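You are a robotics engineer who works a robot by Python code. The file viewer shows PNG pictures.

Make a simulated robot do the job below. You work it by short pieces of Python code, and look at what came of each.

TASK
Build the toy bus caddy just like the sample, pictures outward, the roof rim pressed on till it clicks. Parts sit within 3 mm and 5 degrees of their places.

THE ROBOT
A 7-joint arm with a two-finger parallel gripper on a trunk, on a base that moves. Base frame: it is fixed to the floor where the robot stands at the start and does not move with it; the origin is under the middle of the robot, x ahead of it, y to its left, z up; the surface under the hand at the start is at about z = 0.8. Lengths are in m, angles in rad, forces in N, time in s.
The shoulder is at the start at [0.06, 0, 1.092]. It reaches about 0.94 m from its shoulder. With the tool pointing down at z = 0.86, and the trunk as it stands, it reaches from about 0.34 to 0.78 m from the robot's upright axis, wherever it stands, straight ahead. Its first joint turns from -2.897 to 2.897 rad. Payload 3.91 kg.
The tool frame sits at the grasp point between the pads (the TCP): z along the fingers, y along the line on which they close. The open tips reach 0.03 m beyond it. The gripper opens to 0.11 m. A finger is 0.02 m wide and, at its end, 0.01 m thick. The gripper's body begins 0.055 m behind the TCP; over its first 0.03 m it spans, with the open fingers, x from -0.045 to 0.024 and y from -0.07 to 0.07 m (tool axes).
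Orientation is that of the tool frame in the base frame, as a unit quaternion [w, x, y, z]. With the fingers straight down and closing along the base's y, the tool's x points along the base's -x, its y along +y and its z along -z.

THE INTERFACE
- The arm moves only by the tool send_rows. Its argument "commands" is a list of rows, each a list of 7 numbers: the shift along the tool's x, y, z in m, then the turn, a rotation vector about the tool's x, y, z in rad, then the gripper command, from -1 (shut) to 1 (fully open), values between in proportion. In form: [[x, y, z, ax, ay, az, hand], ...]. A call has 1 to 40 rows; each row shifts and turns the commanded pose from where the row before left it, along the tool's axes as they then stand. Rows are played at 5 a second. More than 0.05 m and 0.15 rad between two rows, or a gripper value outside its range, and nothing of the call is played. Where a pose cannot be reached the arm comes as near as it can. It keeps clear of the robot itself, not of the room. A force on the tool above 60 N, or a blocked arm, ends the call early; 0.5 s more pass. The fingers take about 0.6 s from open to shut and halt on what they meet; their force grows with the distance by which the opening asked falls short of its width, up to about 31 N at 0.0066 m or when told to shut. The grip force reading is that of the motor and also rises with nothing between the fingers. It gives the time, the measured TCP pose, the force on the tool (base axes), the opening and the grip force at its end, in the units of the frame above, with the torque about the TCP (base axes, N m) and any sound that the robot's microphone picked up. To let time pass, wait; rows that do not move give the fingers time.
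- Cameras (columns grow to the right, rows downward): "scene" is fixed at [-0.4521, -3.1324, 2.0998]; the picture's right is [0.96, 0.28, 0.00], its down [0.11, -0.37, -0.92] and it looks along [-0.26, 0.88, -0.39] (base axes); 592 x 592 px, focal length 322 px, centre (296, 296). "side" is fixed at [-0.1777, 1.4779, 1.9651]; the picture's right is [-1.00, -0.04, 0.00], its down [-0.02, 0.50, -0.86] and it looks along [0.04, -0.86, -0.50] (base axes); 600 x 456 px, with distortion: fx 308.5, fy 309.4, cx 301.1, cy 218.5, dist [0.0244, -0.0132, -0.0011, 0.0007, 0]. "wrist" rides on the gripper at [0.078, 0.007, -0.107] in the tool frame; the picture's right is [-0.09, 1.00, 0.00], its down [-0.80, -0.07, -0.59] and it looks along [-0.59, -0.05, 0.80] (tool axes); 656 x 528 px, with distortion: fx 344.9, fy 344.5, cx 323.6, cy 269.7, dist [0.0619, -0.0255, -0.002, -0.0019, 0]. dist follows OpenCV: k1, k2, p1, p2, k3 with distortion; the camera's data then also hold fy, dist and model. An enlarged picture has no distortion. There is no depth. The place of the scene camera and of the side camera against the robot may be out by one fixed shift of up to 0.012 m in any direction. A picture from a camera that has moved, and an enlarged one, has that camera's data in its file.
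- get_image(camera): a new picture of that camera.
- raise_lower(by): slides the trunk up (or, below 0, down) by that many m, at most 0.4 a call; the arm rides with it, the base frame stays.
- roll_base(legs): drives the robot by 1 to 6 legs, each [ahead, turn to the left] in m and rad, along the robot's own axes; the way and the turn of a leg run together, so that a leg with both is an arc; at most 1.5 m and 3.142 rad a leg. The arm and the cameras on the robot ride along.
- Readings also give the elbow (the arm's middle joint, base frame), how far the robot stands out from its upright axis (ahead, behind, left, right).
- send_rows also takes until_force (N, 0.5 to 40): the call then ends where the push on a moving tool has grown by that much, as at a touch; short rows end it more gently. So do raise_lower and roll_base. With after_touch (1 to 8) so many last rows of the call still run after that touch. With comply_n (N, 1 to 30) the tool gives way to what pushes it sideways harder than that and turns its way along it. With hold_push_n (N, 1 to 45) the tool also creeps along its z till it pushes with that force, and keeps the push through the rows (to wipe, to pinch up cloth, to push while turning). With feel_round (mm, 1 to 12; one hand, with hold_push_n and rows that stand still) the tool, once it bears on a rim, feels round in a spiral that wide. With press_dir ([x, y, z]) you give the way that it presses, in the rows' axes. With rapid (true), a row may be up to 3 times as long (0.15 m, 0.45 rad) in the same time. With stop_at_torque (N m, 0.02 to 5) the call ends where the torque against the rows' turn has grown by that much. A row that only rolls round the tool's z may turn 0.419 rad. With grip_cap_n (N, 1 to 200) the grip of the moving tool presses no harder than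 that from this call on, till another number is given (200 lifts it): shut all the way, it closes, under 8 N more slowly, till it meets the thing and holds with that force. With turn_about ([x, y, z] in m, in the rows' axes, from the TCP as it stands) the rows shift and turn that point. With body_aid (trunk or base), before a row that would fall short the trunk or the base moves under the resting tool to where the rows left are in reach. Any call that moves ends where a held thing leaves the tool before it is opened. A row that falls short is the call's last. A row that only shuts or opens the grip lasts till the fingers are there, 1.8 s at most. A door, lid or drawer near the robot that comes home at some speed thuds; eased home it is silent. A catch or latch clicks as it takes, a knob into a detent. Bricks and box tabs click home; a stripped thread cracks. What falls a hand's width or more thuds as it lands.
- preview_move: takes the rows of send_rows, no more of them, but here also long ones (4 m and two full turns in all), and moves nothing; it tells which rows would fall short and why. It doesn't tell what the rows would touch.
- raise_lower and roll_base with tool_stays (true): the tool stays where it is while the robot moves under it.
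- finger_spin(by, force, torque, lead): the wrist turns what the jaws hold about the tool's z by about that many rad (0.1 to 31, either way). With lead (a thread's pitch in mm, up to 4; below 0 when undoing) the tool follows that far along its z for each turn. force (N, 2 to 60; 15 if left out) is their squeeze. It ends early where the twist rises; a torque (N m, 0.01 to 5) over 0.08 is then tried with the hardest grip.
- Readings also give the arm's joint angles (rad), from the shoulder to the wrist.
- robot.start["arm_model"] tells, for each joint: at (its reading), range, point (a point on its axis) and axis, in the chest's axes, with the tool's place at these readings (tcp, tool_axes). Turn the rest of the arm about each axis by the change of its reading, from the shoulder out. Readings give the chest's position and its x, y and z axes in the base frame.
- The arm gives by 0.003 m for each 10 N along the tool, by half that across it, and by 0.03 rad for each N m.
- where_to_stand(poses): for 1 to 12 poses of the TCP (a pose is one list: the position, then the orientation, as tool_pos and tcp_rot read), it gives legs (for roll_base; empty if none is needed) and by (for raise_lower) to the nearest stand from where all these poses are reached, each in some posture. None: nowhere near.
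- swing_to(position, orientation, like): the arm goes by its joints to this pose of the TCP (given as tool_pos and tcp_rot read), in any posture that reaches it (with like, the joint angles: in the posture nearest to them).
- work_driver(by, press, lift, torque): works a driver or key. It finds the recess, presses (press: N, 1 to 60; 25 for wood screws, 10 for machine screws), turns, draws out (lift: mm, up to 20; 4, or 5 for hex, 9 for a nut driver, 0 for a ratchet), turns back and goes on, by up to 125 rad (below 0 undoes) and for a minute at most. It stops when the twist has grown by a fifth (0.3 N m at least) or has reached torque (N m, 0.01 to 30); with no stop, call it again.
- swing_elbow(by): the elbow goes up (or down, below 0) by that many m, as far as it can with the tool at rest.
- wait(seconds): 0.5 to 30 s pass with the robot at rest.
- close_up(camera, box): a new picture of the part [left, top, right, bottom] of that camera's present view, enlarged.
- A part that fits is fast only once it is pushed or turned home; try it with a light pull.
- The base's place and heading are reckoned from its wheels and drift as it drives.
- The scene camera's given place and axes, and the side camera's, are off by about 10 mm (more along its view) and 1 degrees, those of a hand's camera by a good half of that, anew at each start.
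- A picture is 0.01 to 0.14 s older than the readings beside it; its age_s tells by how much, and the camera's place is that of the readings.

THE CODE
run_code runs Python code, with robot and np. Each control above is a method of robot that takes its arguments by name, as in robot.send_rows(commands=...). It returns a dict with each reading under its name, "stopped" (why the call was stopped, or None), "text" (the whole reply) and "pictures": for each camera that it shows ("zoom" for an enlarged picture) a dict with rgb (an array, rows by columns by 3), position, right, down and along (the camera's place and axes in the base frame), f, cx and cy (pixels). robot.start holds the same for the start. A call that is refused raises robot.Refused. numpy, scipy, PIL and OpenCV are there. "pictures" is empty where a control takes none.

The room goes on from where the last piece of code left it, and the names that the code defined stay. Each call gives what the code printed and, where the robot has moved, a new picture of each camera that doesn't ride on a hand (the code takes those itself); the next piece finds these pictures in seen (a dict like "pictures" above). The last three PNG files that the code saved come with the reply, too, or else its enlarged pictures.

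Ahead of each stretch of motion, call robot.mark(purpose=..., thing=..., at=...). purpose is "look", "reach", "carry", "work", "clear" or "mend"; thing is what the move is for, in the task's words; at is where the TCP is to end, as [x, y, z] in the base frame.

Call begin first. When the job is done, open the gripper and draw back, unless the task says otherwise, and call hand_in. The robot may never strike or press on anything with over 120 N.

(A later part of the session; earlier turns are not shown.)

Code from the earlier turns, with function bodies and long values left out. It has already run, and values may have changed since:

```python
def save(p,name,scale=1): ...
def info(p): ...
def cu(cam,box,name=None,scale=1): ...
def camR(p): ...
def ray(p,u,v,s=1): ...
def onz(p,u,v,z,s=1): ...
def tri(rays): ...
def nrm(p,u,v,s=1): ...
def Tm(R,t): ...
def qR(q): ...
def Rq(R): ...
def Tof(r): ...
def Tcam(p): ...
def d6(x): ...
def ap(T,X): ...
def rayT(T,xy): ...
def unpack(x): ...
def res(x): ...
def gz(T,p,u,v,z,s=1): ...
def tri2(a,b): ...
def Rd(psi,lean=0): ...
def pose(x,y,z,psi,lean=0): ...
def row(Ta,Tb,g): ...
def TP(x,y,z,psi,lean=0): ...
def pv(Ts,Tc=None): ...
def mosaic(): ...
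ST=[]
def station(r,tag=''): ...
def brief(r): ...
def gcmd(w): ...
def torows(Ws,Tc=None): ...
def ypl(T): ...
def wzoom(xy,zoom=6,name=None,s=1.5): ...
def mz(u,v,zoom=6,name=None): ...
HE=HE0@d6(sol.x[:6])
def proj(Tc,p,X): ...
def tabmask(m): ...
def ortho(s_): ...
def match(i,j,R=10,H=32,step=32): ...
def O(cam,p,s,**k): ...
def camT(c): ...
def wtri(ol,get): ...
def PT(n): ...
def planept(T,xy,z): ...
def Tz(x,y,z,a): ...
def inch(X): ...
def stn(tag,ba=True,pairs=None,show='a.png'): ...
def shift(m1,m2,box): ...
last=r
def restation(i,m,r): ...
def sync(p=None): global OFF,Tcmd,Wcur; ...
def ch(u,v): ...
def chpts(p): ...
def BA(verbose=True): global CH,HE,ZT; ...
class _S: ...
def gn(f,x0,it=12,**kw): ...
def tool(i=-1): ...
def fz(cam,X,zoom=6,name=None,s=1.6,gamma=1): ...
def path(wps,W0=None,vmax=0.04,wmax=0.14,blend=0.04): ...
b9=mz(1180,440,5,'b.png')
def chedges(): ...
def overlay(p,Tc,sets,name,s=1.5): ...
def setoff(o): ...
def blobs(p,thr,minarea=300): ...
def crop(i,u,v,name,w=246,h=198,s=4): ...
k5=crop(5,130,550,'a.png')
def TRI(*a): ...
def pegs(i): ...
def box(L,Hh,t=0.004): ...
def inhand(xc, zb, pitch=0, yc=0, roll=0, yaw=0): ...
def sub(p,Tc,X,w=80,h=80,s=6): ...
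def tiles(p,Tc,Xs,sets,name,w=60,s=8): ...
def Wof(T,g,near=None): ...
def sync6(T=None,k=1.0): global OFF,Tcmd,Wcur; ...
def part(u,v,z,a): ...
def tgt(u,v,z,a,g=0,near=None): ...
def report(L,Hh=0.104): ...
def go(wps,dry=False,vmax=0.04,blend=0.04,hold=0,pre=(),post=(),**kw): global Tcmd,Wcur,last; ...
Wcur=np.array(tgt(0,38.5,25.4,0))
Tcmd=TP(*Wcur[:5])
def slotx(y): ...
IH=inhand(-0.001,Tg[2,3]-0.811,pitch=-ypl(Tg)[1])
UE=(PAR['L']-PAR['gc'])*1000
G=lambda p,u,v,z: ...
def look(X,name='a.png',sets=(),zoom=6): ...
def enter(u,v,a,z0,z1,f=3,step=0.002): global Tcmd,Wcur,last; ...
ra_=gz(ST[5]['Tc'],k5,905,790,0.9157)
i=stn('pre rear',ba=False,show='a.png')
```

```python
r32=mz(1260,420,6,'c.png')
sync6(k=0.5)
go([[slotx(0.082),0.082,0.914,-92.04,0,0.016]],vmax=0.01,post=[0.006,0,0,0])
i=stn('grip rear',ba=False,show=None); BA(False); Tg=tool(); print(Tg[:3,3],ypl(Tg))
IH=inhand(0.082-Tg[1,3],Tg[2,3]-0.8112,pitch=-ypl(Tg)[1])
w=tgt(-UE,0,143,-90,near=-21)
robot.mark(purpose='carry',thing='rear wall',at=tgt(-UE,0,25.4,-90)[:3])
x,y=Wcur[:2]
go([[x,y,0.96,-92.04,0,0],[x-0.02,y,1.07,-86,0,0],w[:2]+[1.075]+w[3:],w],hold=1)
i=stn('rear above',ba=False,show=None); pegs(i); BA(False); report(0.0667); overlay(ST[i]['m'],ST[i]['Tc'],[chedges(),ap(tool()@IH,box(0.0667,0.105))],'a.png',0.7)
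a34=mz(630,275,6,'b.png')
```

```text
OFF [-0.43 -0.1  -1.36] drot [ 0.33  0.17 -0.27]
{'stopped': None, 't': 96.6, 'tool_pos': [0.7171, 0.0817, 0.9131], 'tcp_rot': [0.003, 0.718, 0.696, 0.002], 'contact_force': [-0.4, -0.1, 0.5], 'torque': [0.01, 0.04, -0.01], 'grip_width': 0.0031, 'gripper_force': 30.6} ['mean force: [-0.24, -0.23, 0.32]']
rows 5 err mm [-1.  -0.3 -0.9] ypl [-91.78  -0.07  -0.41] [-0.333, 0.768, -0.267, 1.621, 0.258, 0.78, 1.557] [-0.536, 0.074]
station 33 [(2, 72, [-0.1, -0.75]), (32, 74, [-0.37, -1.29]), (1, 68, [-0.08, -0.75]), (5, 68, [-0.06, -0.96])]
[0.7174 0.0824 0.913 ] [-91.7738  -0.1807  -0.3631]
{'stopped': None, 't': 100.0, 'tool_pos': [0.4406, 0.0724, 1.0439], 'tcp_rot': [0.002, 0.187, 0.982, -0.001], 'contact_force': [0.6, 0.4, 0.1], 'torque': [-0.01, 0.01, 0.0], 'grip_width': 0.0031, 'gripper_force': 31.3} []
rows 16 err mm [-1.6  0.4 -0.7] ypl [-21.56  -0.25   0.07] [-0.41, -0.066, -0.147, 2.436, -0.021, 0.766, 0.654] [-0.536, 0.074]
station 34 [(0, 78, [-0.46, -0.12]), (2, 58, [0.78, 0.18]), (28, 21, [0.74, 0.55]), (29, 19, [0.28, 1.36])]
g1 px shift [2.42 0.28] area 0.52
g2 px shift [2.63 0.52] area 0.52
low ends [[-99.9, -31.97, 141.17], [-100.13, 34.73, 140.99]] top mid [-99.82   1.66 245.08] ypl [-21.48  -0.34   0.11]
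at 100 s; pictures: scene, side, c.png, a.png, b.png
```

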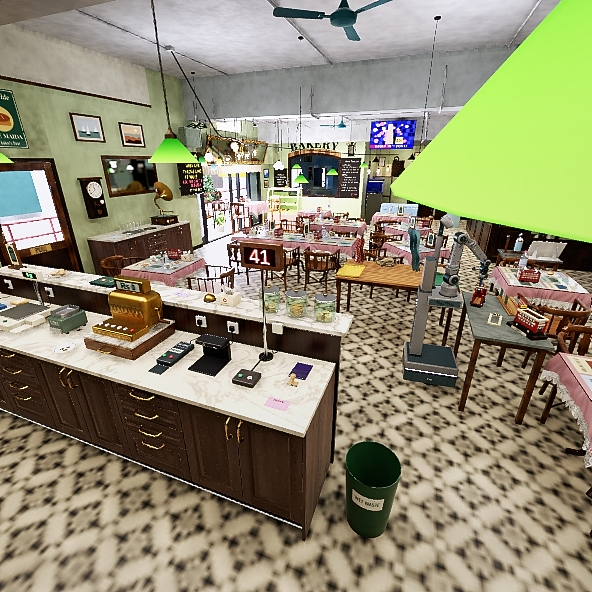

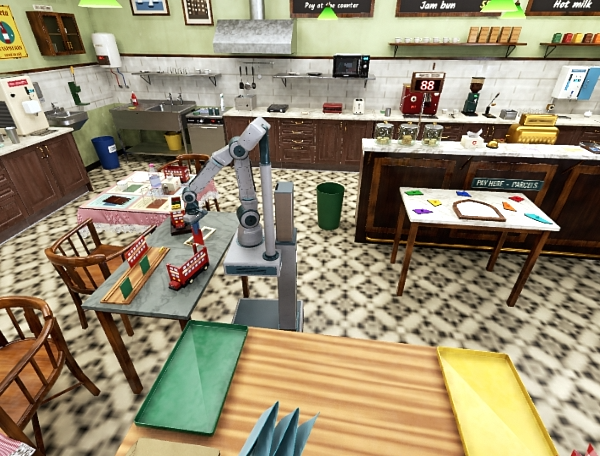

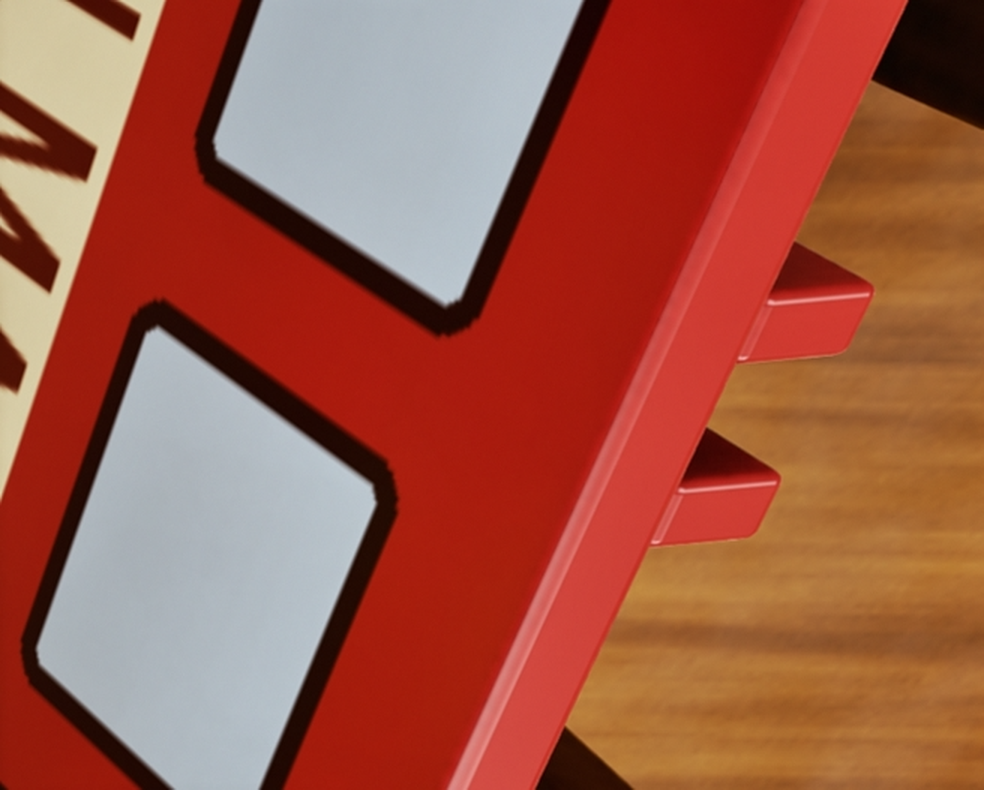

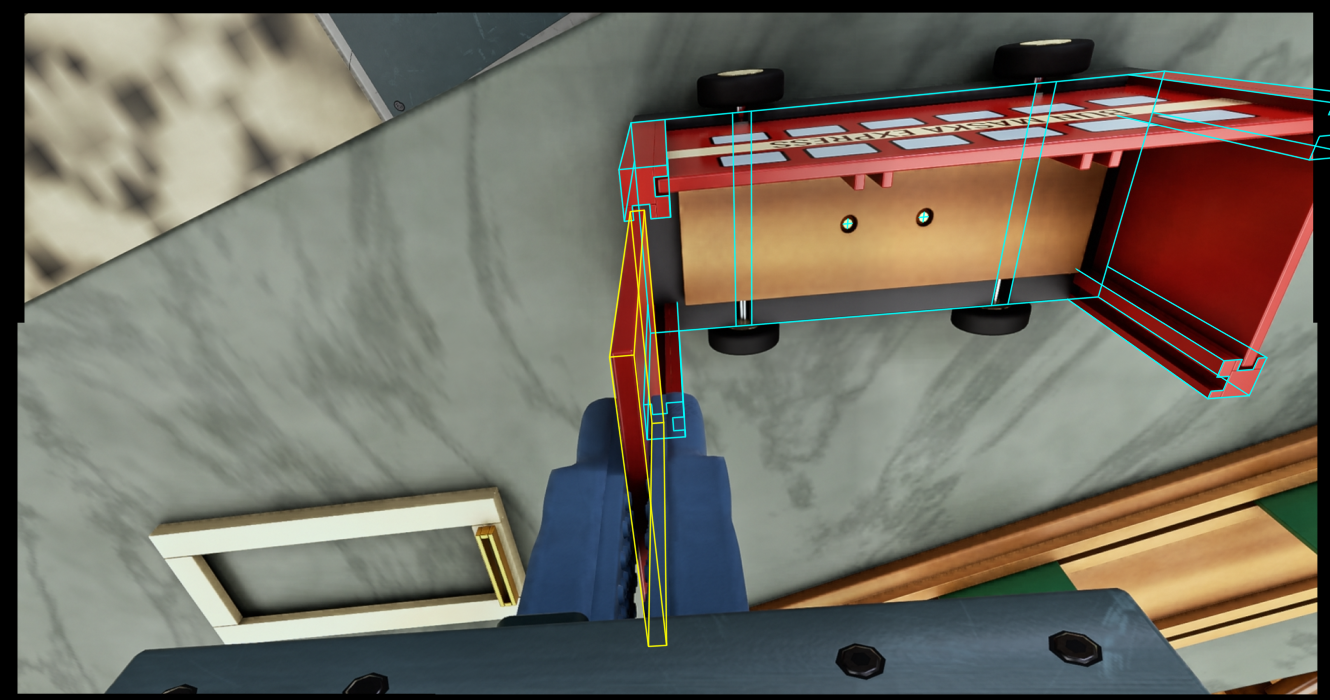

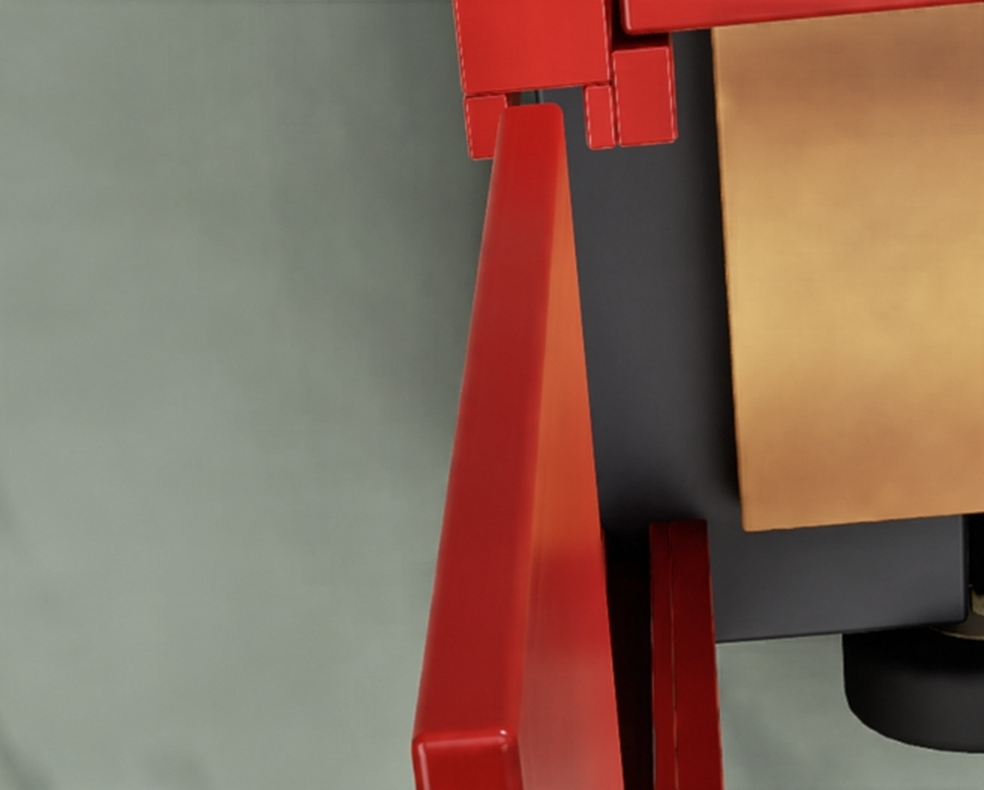

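```python
O(34,a34,1.5,RLb=(469,161),RLe2=(590,151),RLc=(678,143),RLk=(611,83)); BA(False)
zb=IH[2,3]; G=lambda p,u,v,z: (gz(HE,p,u,v,z,1.5)*1000).round(2)
print(zb,G(a34,501,106,zb),G(a34,562,101,zb),G(a34,624,785,zb),G(a34,411,738,zb-0.1048),G(a34,518,731,zb-0.1048))
xn=(G(a34,501,106,zb)[0]+G(a34,562,101,zb)[0])/2000
IH[0,3]=xn-0.0332; report(0.0664)
sync6(k=0.5)
go([tgt(-UE,0,132.6,-90)],vmax=0.004,hold=1,until_force=3)
i=stn('rear above2',ba=False,show=None); pegs(i); BA(False); report(0.0664)
a29=look(ap(tool()@IH,[-0.033,0,0]))
```

```text
0.10179511271135222 [ 33.42  -1.77 101.8 ] [ 33.37   2.12 101.8 ] [-12.3    2.11 101.8 ] [33.34 -1.74 -3.  ] [33.26  2.18 -3.  ]
low ends [[-99.88, -31.09, 141.11], [-100.1, 35.3, 140.89]] top mid [-99.8    2.45 245.  ] ypl [-21.48  -0.37   0.11]
OFF [-1.32  0.06 -2.36] drot [ 0.11 -0.19 -0.2 ]
{'stopped': None, 't': 101.2, 'tool_pos': [0.4422, 0.073, 1.0349], 'tcp_rot': [0.003, 0.187, 0.982, -0.001], 'contact_force': [0.4, 0.4, -0.6], 'torque': [-0.02, 0.04, 0.01], 'grip_width': 0.0031, 'gripper_force': 30.6} []
rows 5 err mm [-0.6  1.3  0.7] ypl [-21.56  -0.36   0.05] [-0.408, -0.042, -0.15, 2.443, -0.017, 0.735, 0.648] [-0.536, 0.074]
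station 35 [(34, 139, [-0.5, 1.2]), (0, 74, [-0.94, 1.06]), (2, 57, [-0.15, 1.34]), (28, 21, [-0.19, 1.73])]
g1 px shift [ 1.65 -2.12] area 0.43
g2 px shift [ 1.62 -1.72] area 0.44
low ends [[-99.47, -33.55, 132.82], [-99.62, 32.85, 132.54]] top mid [-99.43   0.09 236.68] ypl [-21.56  -0.42   0.07]
at 101 s; pictures: scene, side, a.png
```

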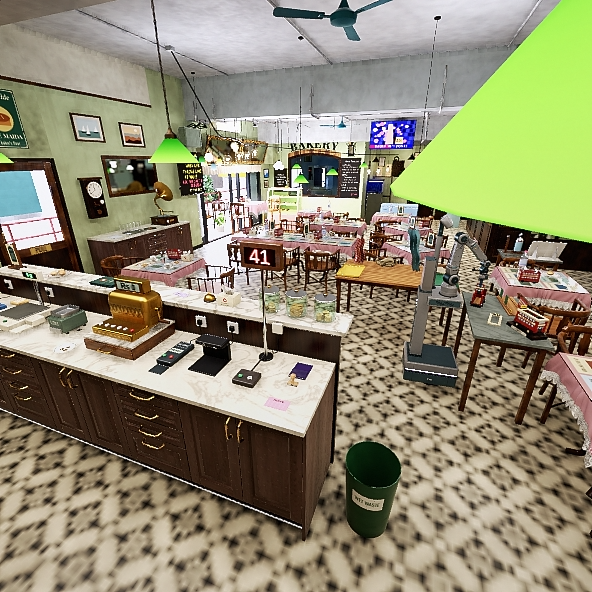

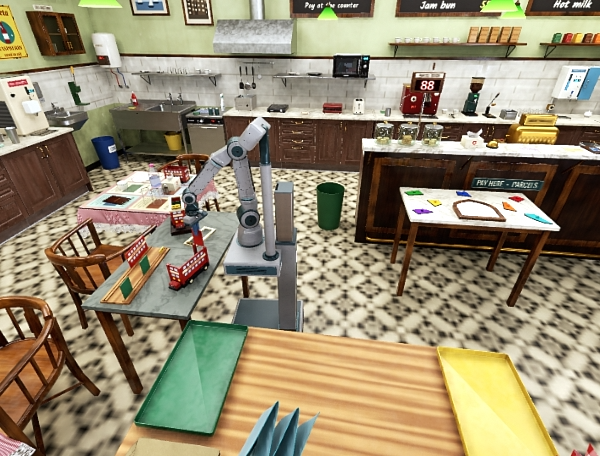

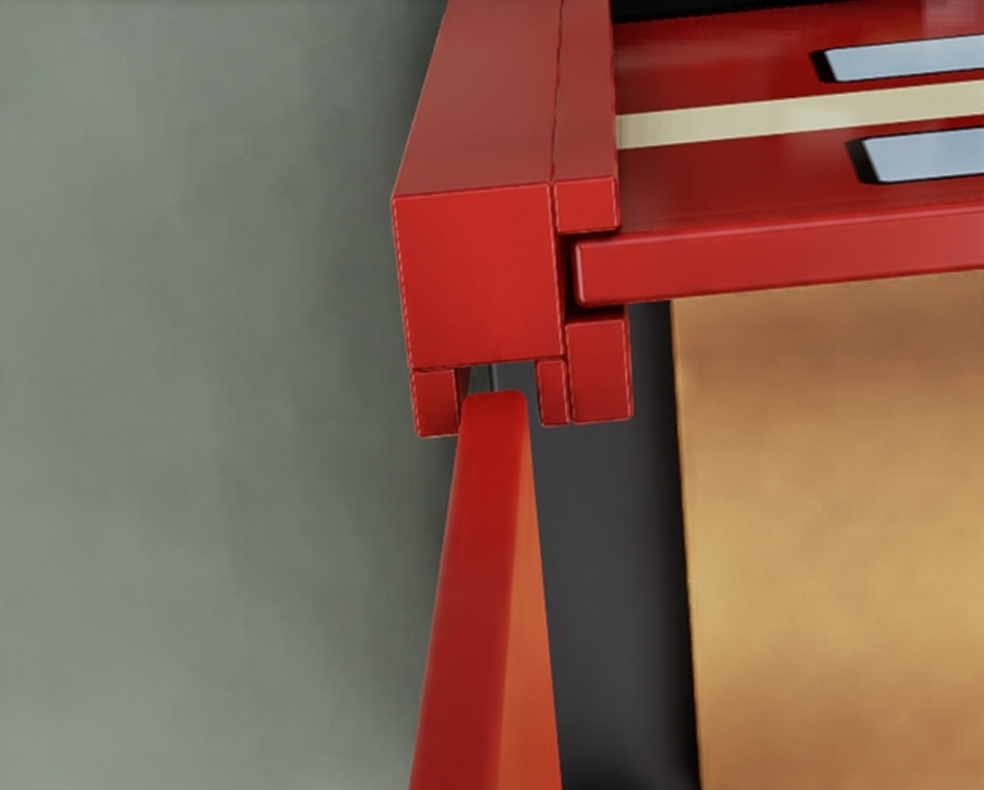

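```python
sync6(k=0.25)
enter(-UE,0.1,-90,132.4,124)
if not last['stopped']:
    go([tgt(-UE,0.1,23.5,-90)],vmax=0.005,until_force=6)
i=stn('rear down',ba=False,show=None); BA(False); report(0.0664); overlay(ST[i]['m'],ST[i]['Tc'],[chedges()],'a.png',0.7)
s25=fz('scene',[0.45,0.1,0.88],16,'b.png',1.3)
```

```text
OFF [-1.34  0.08 -2.35] drot [ 0.07 -0.24 -0.12]
{'stopped': "stopped in row 6: the force on the tool changed by as much as was asked; the commanded pose now lies on the row's line, as far along as the tool got", 't': 103.0, 'tool_pos': [0.4419, 0.0712, 1.0312], 'tcp_rot': [0.003, 0.187, 0.982, -0.001], 'contact_force': [-0.2, -0.7, -0.2], 'torque': [0.02, -0.01, -0.02], 'grip_width': 0.0031, 'gripper_force': 31.2} []
station 36 [(35, 135, [-0.71, -2.05]), (34, 132, [-1.2, -0.95]), (0, 71, [-1.14, -0.97]), (2, 53, [-0.9, -0.91])]
low ends [[-99.0, -33.78, 129.42], [-99.17, 32.62, 129.17]] top mid [-98.94  -0.19 233.29] ypl [-21.54  -0.39   0.08]
at 103 s; pictures: scene, side, a.png, b.png
```

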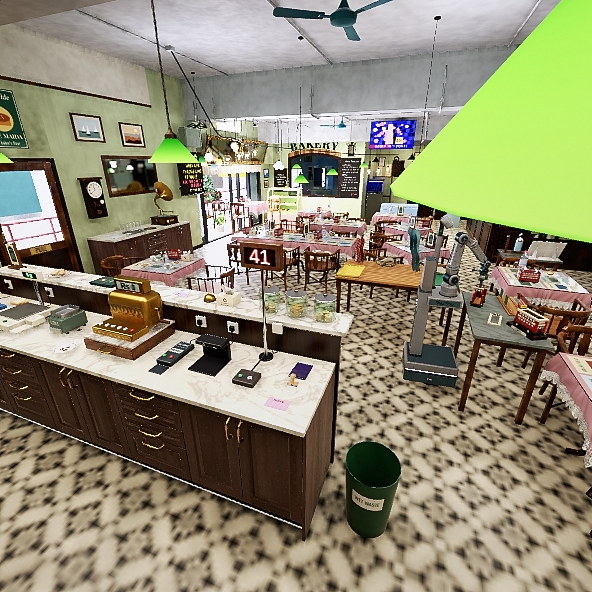

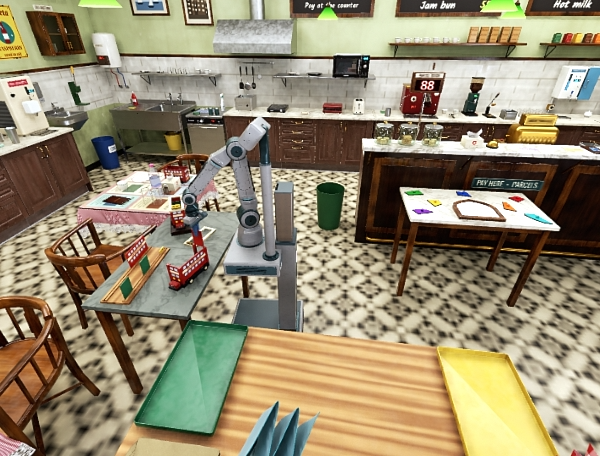

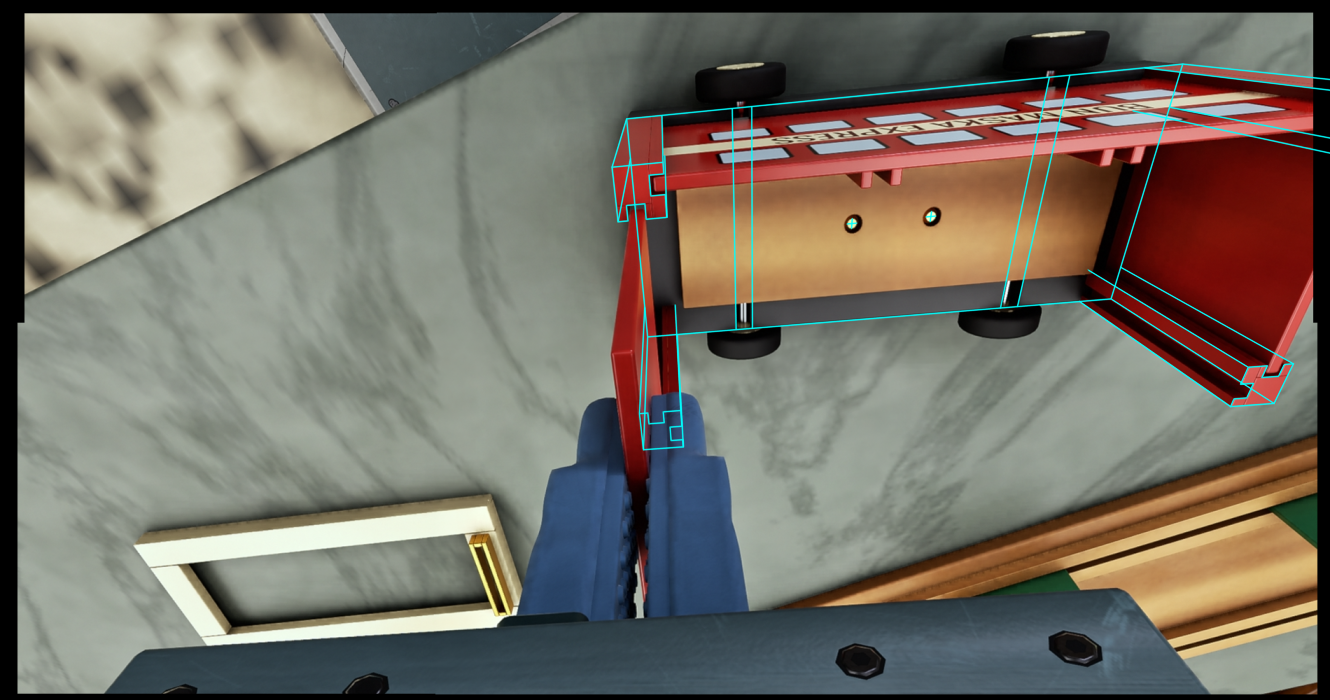

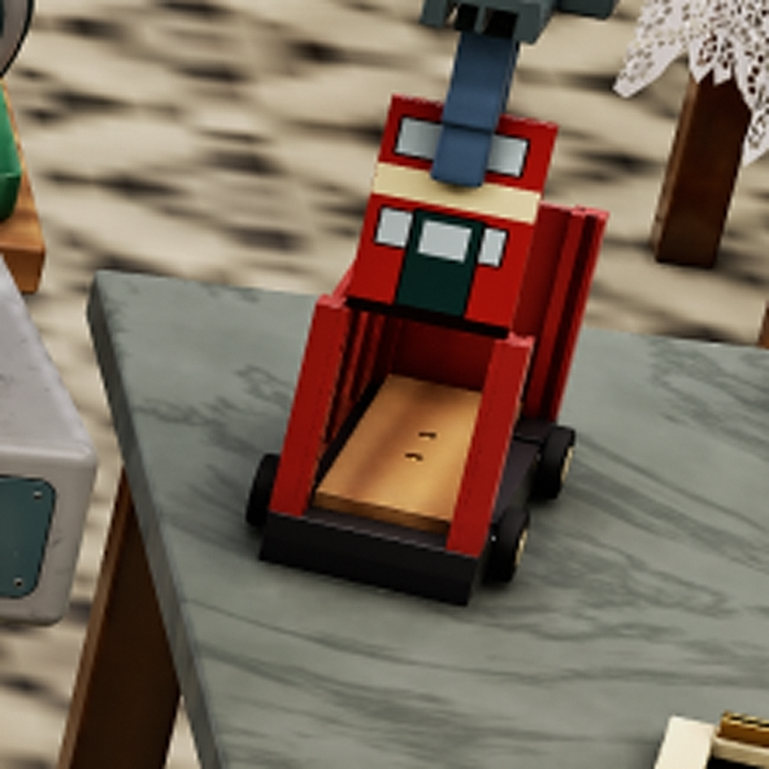

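```python
a36=mz(630,275,6,'a.png'); s36=fz('side',[0.445,0.08,0.96],8,'b.png'); pegs(36)
```

```text
g1 px shift [0.15 0.06] area 0.51
g2 px shift [0.17 0.07] area 0.53
at 103 s; pictures: a.png, b.png
```

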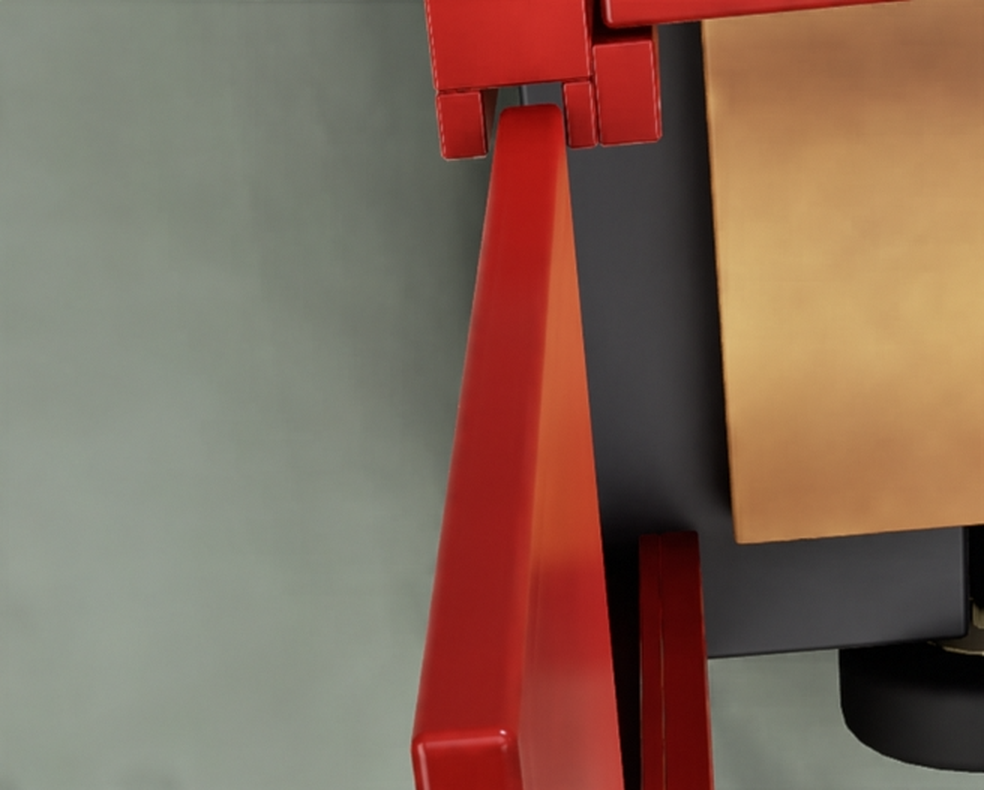

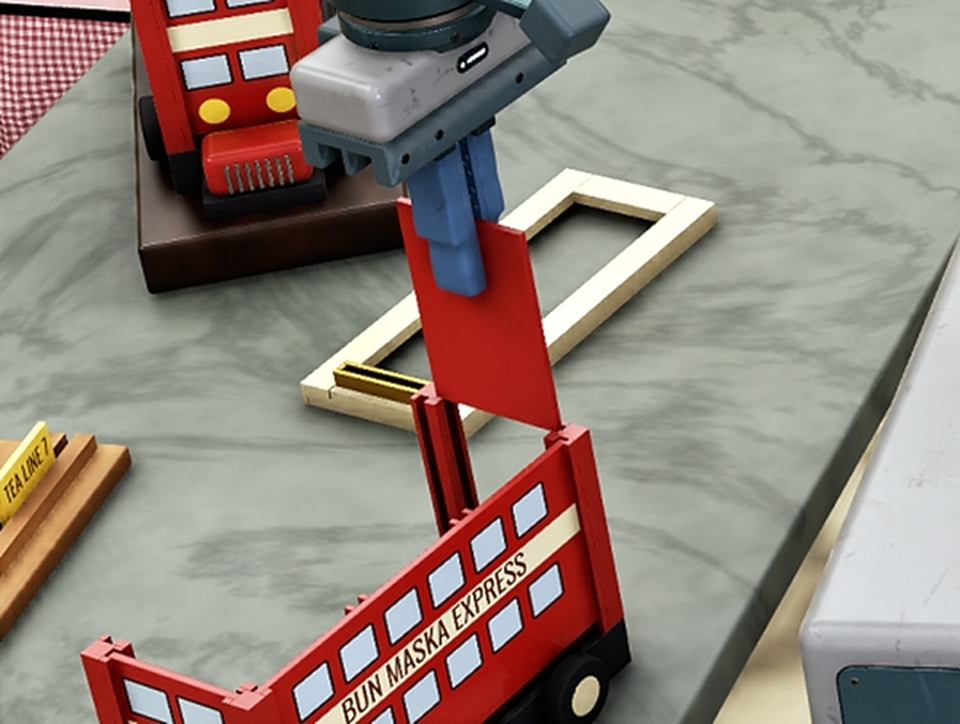

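```python
O(36,a36,1.5,RLb=(441,161),RLe1=(488,157),RLe2=(568,149),RLc=(663,140),RLk=(592,79)); BA(False); IH[0,3]-=0.00013; IH[1,3]=0.00015; report(0.0664)
sync6(k=0.6)
enter(-UE,0.2,-90,130.3,122)
i=stn('rear enter',ba=False,show=None); pegs(i); BA(False); report(0.0664)
a29=look(ap(tool()@IH,[-0.033,0,0]))
```

```text
low ends [[-98.85, -33.91, 129.42], [-99.01, 32.49, 129.17]] top mid [-98.79  -0.32 233.29] ypl [-21.54  -0.4    0.08]
OFF [-1.09  0.3  -2.59] drot [ 0.08 -0.21 -0.14]
{'stopped': None, 't': 104.8, 'tool_pos': [0.4431, 0.0703, 1.0237], 'tcp_rot': [0.002, 0.192, 0.981, 0.002], 'contact_force': [0.7, 0.1, -0.5], 'torque': [0.01, 0.01, 0.0], 'grip_width': 0.0031, 'gripper_force': 31.1} []
station 37 [(34, 118, [0.38, -1.68]), (36, 119, [1.72, -0.65]), (35, 121, [0.97, -2.86]), (0, 69, [0.86, -1.57])]
g1 px shift [-2.18  3.06] area 0.43
g2 px shift [-2.18  3.06] area 0.41
low ends [[-99.41, -33.62, 121.45], [-98.97, 32.78, 121.53]] top mid [-99.75  -0.54 225.49] ypl [-22.05  -0.11  -0.31]
at 105 s; pictures: scene, side, a.png
```

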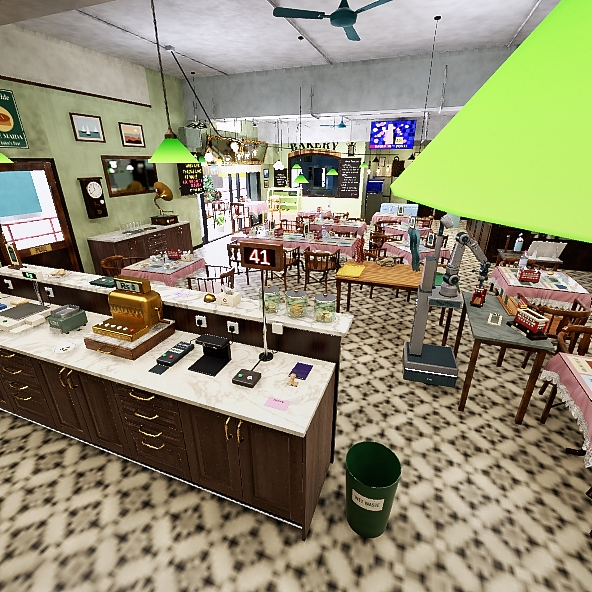

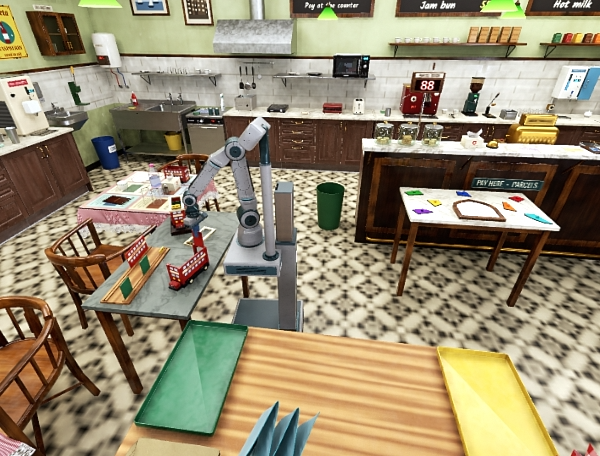

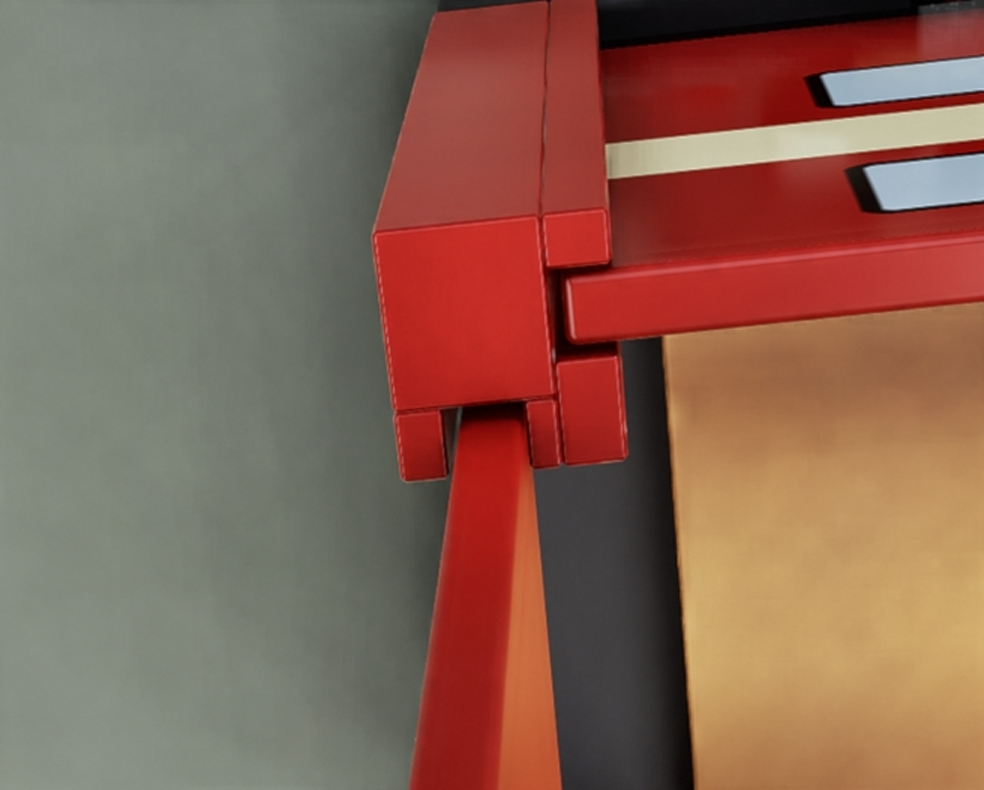

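```python
sync6(k=0.4)
go([tgt(-UE,0,23.5,-90)],vmax=0.005,until_force=6)
i=stn('rear down',ba=False,show=None); BA(False); report(0.0664); overlay(ST[i]['m'],ST[i]['Tc'],[chedges()],'a.png',0.7)
s25=fz('scene',[0.45,0.1,0.88],16,'b.png',1.3)
rB=[gz(ST[32]['Tc'],r32,u,v,0.9159,1.5) for u,v in [(876,290),(845,354),(783,477),(753,537)]]; print(rB,np.mean(rB,0))
```

```text
OFF [-0.86  0.06 -2.89] drot [-0.31  0.06  0.37]
{'stopped': "stopped in row 22: the force on the tool changed by as much as was asked; the commanded pose now lies on the row's line, as far along as the tool got", 't': 110.0, 'tool_pos': [0.4425, 0.0722, 0.9262], 'tcp_rot': [0.001, 0.187, 0.982, 0.001], 'contact_force': [-0.4, 0.0, 0.5], 'torque': [0.0, -0.03, 0.02], 'grip_width': 0.0031, 'gripper_force': 31.4} []
rows 22 err mm [-0.1  0.6  1.1] ypl [-21.56  -0.09  -0.13] [-0.36, 0.258, -0.119, 2.541, 0.099, 0.34, 0.527] [-0.536, 0.074]
station 38 [(35, 49, [-0.44, -0.3]), (34, 49, [-0.91, 0.88]), (36, 47, [0.25, 1.72]), (37, 49, [-1.26, 2.27])]
low ends [[-98.8, -33.64, 25.39], [-98.96, 32.76, 25.42]] top mid [-99.33  -0.48 129.4 ] ypl [-21.54  -0.16  -0.25]
[array([0.8292, 0.0958, 0.9159]), array([0.8291, 0.0932, 0.9159]), array([0.8289, 0.0879, 0.9159]), array([0.8288, 0.0853, 0.9159])] [0.829  0.0906 0.9159]
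at 110 s; pictures: scene, side, a.png, b.png
```

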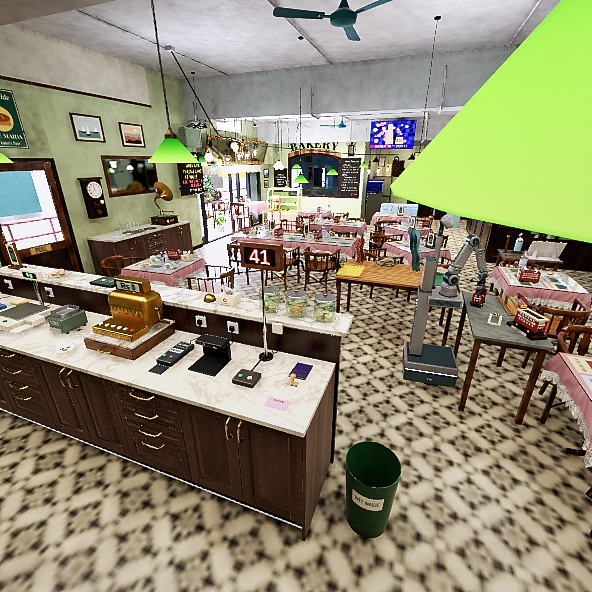

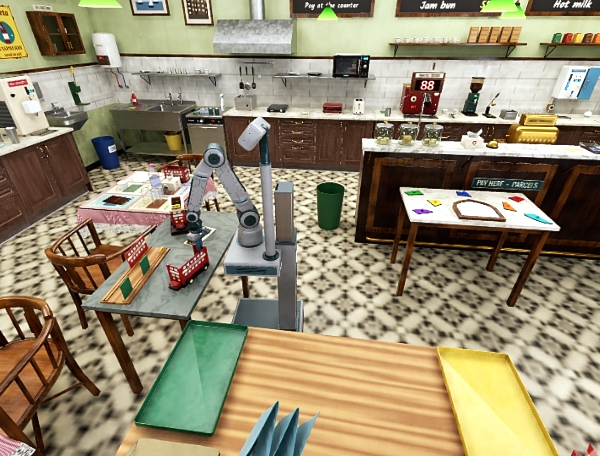

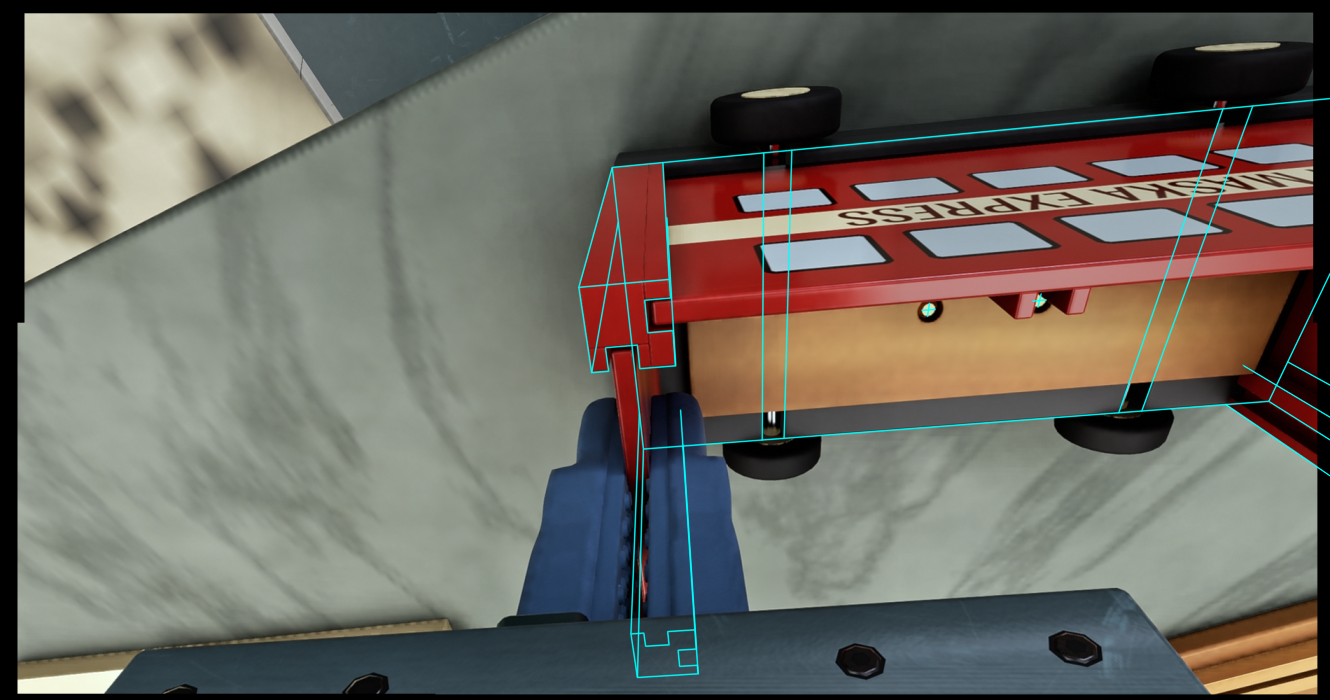

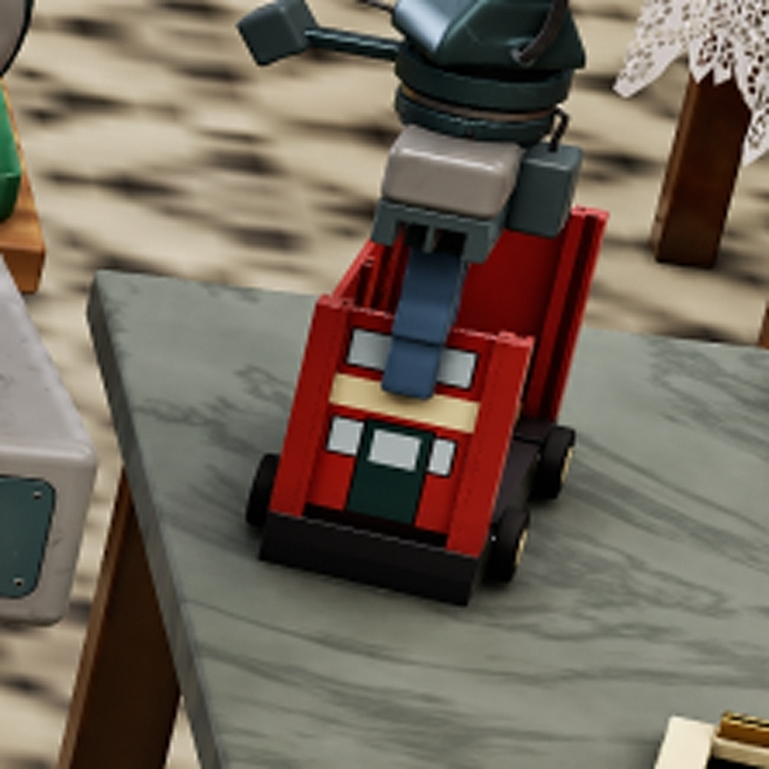

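```python
def slotx2(y): return 0.8222+(y-0.1841)*np.tan(np.radians(2.03))
robot.mark(purpose='clear',thing='rear wall',at=[Wcur[0],Wcur[1],0.975])
go([[Wcur[0],Wcur[1],0.975,Wcur[3],0,0.034]],pre=[0.02,0.028],vmax=0.035)
sync(Wcur[:3]+(np.array(last['tool_pos'])-Wcur[:3])*0.5)
yB=0.0589
robot.mark(purpose='reach',thing='second side wall',at=[slotx2(yB),yB,0.914])
go([[Wcur[0]+0.025,Wcur[1],1.005,-25,0,0.034],[slotx2(yB)+0.001,yB,0.995,-92.04,0,0.034],[slotx2(yB),yB,0.914,-92.04,0,0.032]])
i=stn('pre sideB',ba=False,show='a.png'); BA(False); print(tool()[:3,3],ypl(tool()),slotx2(yB))
```

```text
{'stopped': None, 't': 111.9, 'tool_pos': [0.4423, 0.0714, 0.9762], 'tcp_rot': [-0.002, 0.187, 0.982, -0.001], 'contact_force': [0.1, -0.6, -0.1], 'torque': [0.01, 0.0, -0.02], 'grip_width': 0.0342, 'gripper_force': 0.0} []
rows 7 err mm [-0.3 -0.2  1.2] ypl [-21.56   0.2    0.16] [-0.391, 0.113, -0.148, 2.505, 0.037, 0.531, 0.586] [-0.536, 0.074]
OFF mm [-1.0113 -0.0528 -2.288 ]
{'stopped': None, 't': 115.4, 'tool_pos': [0.8184, 0.058, 0.9131], 'tcp_rot': [0.0, 0.72, 0.694, 0.0], 'contact_force': [-0.6, 0.5, -0.4], 'torque': [0.0, 0.02, 0.02], 'grip_width': 0.0311, 'gripper_force': 0.0} []
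rows 15 err mm [ 0.6 -0.9 -0.9] ypl [-92.11   0.     0.  ] [-0.265, 1.011, -0.342, 1.138, 0.333, 1.044, 1.513] [-0.536, 0.074]
station 39 [(2, 15, [0.32, -1.28]), (1, 10, [0.29, -1.27]), (5, 14, [0.39, -1.4]), (28, 11, [0.28, -0.78])]
[0.8178 0.0586 0.9129] [-92.1131  -0.      -0.0513] 0.8177622839456345
at 115 s; pictures: scene, side, a.png
```

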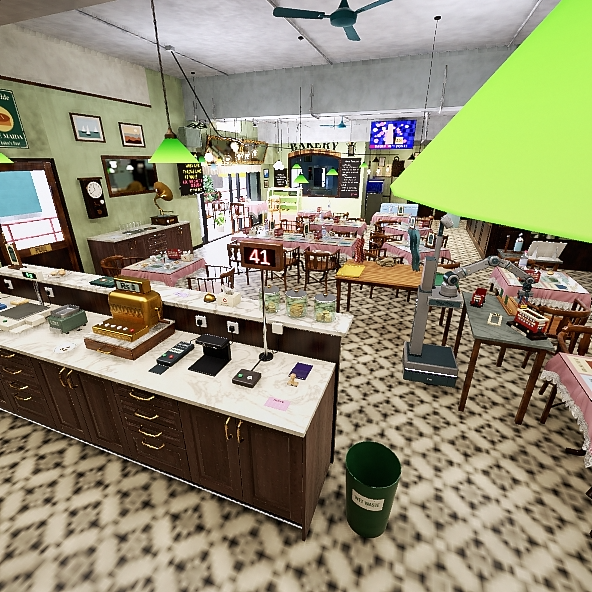

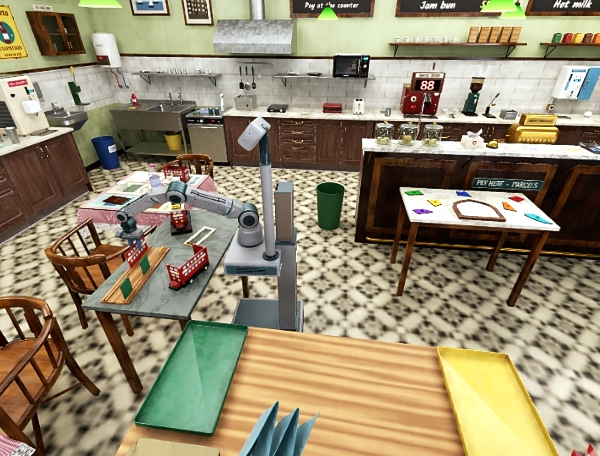

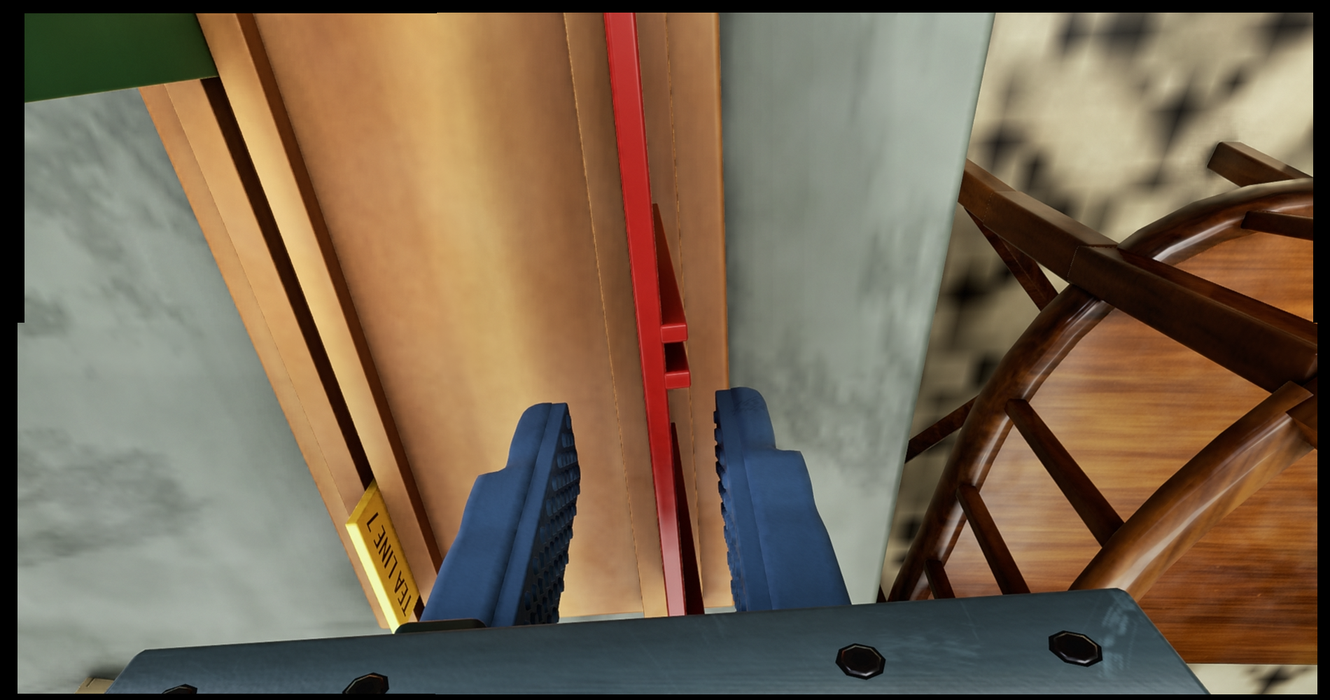

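```python
go([],post=[0.016,0.006,0,0,0])
i=stn('grip sideB',ba=False,show=None); BA(False); Tg=tool(); print(Tg[:3,3],ypl(Tg))
IH=inhand(yB-Tg[1,3],Tg[2,3]-0.8112,pitch=-ypl(Tg)[1],yc=0.0001)
w=tgt(0,-38.5,143,0,near=68)
robot.mark(purpose='carry',thing='second side wall',at=tgt(0,-38.5,25.4,0)[:3])
x,y=Wcur[:2]
go([[x,y,0.96,-92.04,0,0],[x-0.025,y,1.085,-90,0,0],w[:2]+[1.075]+w[3:],w],hold=1)
i=stn('sideB above',ba=False,show=None); pegs(i); BA(False); report(0.1882); overlay(ST[i]['m'],ST[i]['Tc'],[chedges(),ap(tool()@IH,box(0.1882,0.105))],'a.png',0.7)
a41=mz(640,300,6,'b.png'); s41=fz('side',[0.51,0.15,0.97],8,'c.png')
```

```text
{'stopped': None, 't': 117.2, 'tool_pos': [0.8184, 0.0579, 0.9124], 'tcp_rot': [-0.002, 0.72, 0.694, 0.001], 'contact_force': [-0.5, -0.2, 0.1], 'torque': [-0.02, 0.01, 0.01], 'grip_width': 0.0032, 'gripper_force': 30.9} ['mean force: [-0.01, 0.3, -0.02]']
rows 5 err mm [ 0.6 -1.  -1.6] ypl [-92.11   0.24   0.09] [-0.26, 1.012, -0.339, 1.136, 0.337, 1.047, 1.508] [-0.536, 0.074]
station 40 [(39, 22, [0.8, 1.02]), (2, 14, [1.14, -0.22]), (1, 10, [1.15, -0.24]), (5, 14, [1.23, -0.38])]
[0.8177 0.0579 0.9127] [-92.1156   0.2443   0.0763]
{'stopped': None, 't': 123.0, 'tool_pos': [0.517, 0.1497, 1.0446], 'tcp_rot': [-0.002, -0.561, 0.828, 0.002], 'contact_force': [0.3, -0.5, -0.5], 'torque': [0.03, 0.01, -0.01], 'grip_width': 0.0032, 'gripper_force': 31.0} []
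rows 28 err mm [ 0.9 -1.5  0.4] ypl [68.24  0.06 -0.32] [-0.239, 0.169, 0.176, 2.149, -0.035, 0.831, -0.754] [-0.536, 0.074]
station 41 [(21, 68, [0.48, -0.13]), (22, 67, [-0.01, -1.08]), (23, 69, [0.19, -0.48]), (24, 67, [-0.41, -1.06])]
g1 px shift [-2.14 -2.35] area 0.49
g2 px shift [-2.01 -2.4 ] area 0.48
low ends [[94.1, -39.01, 144.21], [-94.1, -38.69, 143.58]] top mid [ -0.35 -39.55 247.9 ] ypl [68.21  0.05 -0.38]
at 123 s; pictures: scene, side, a.png, b.png, c.png
```

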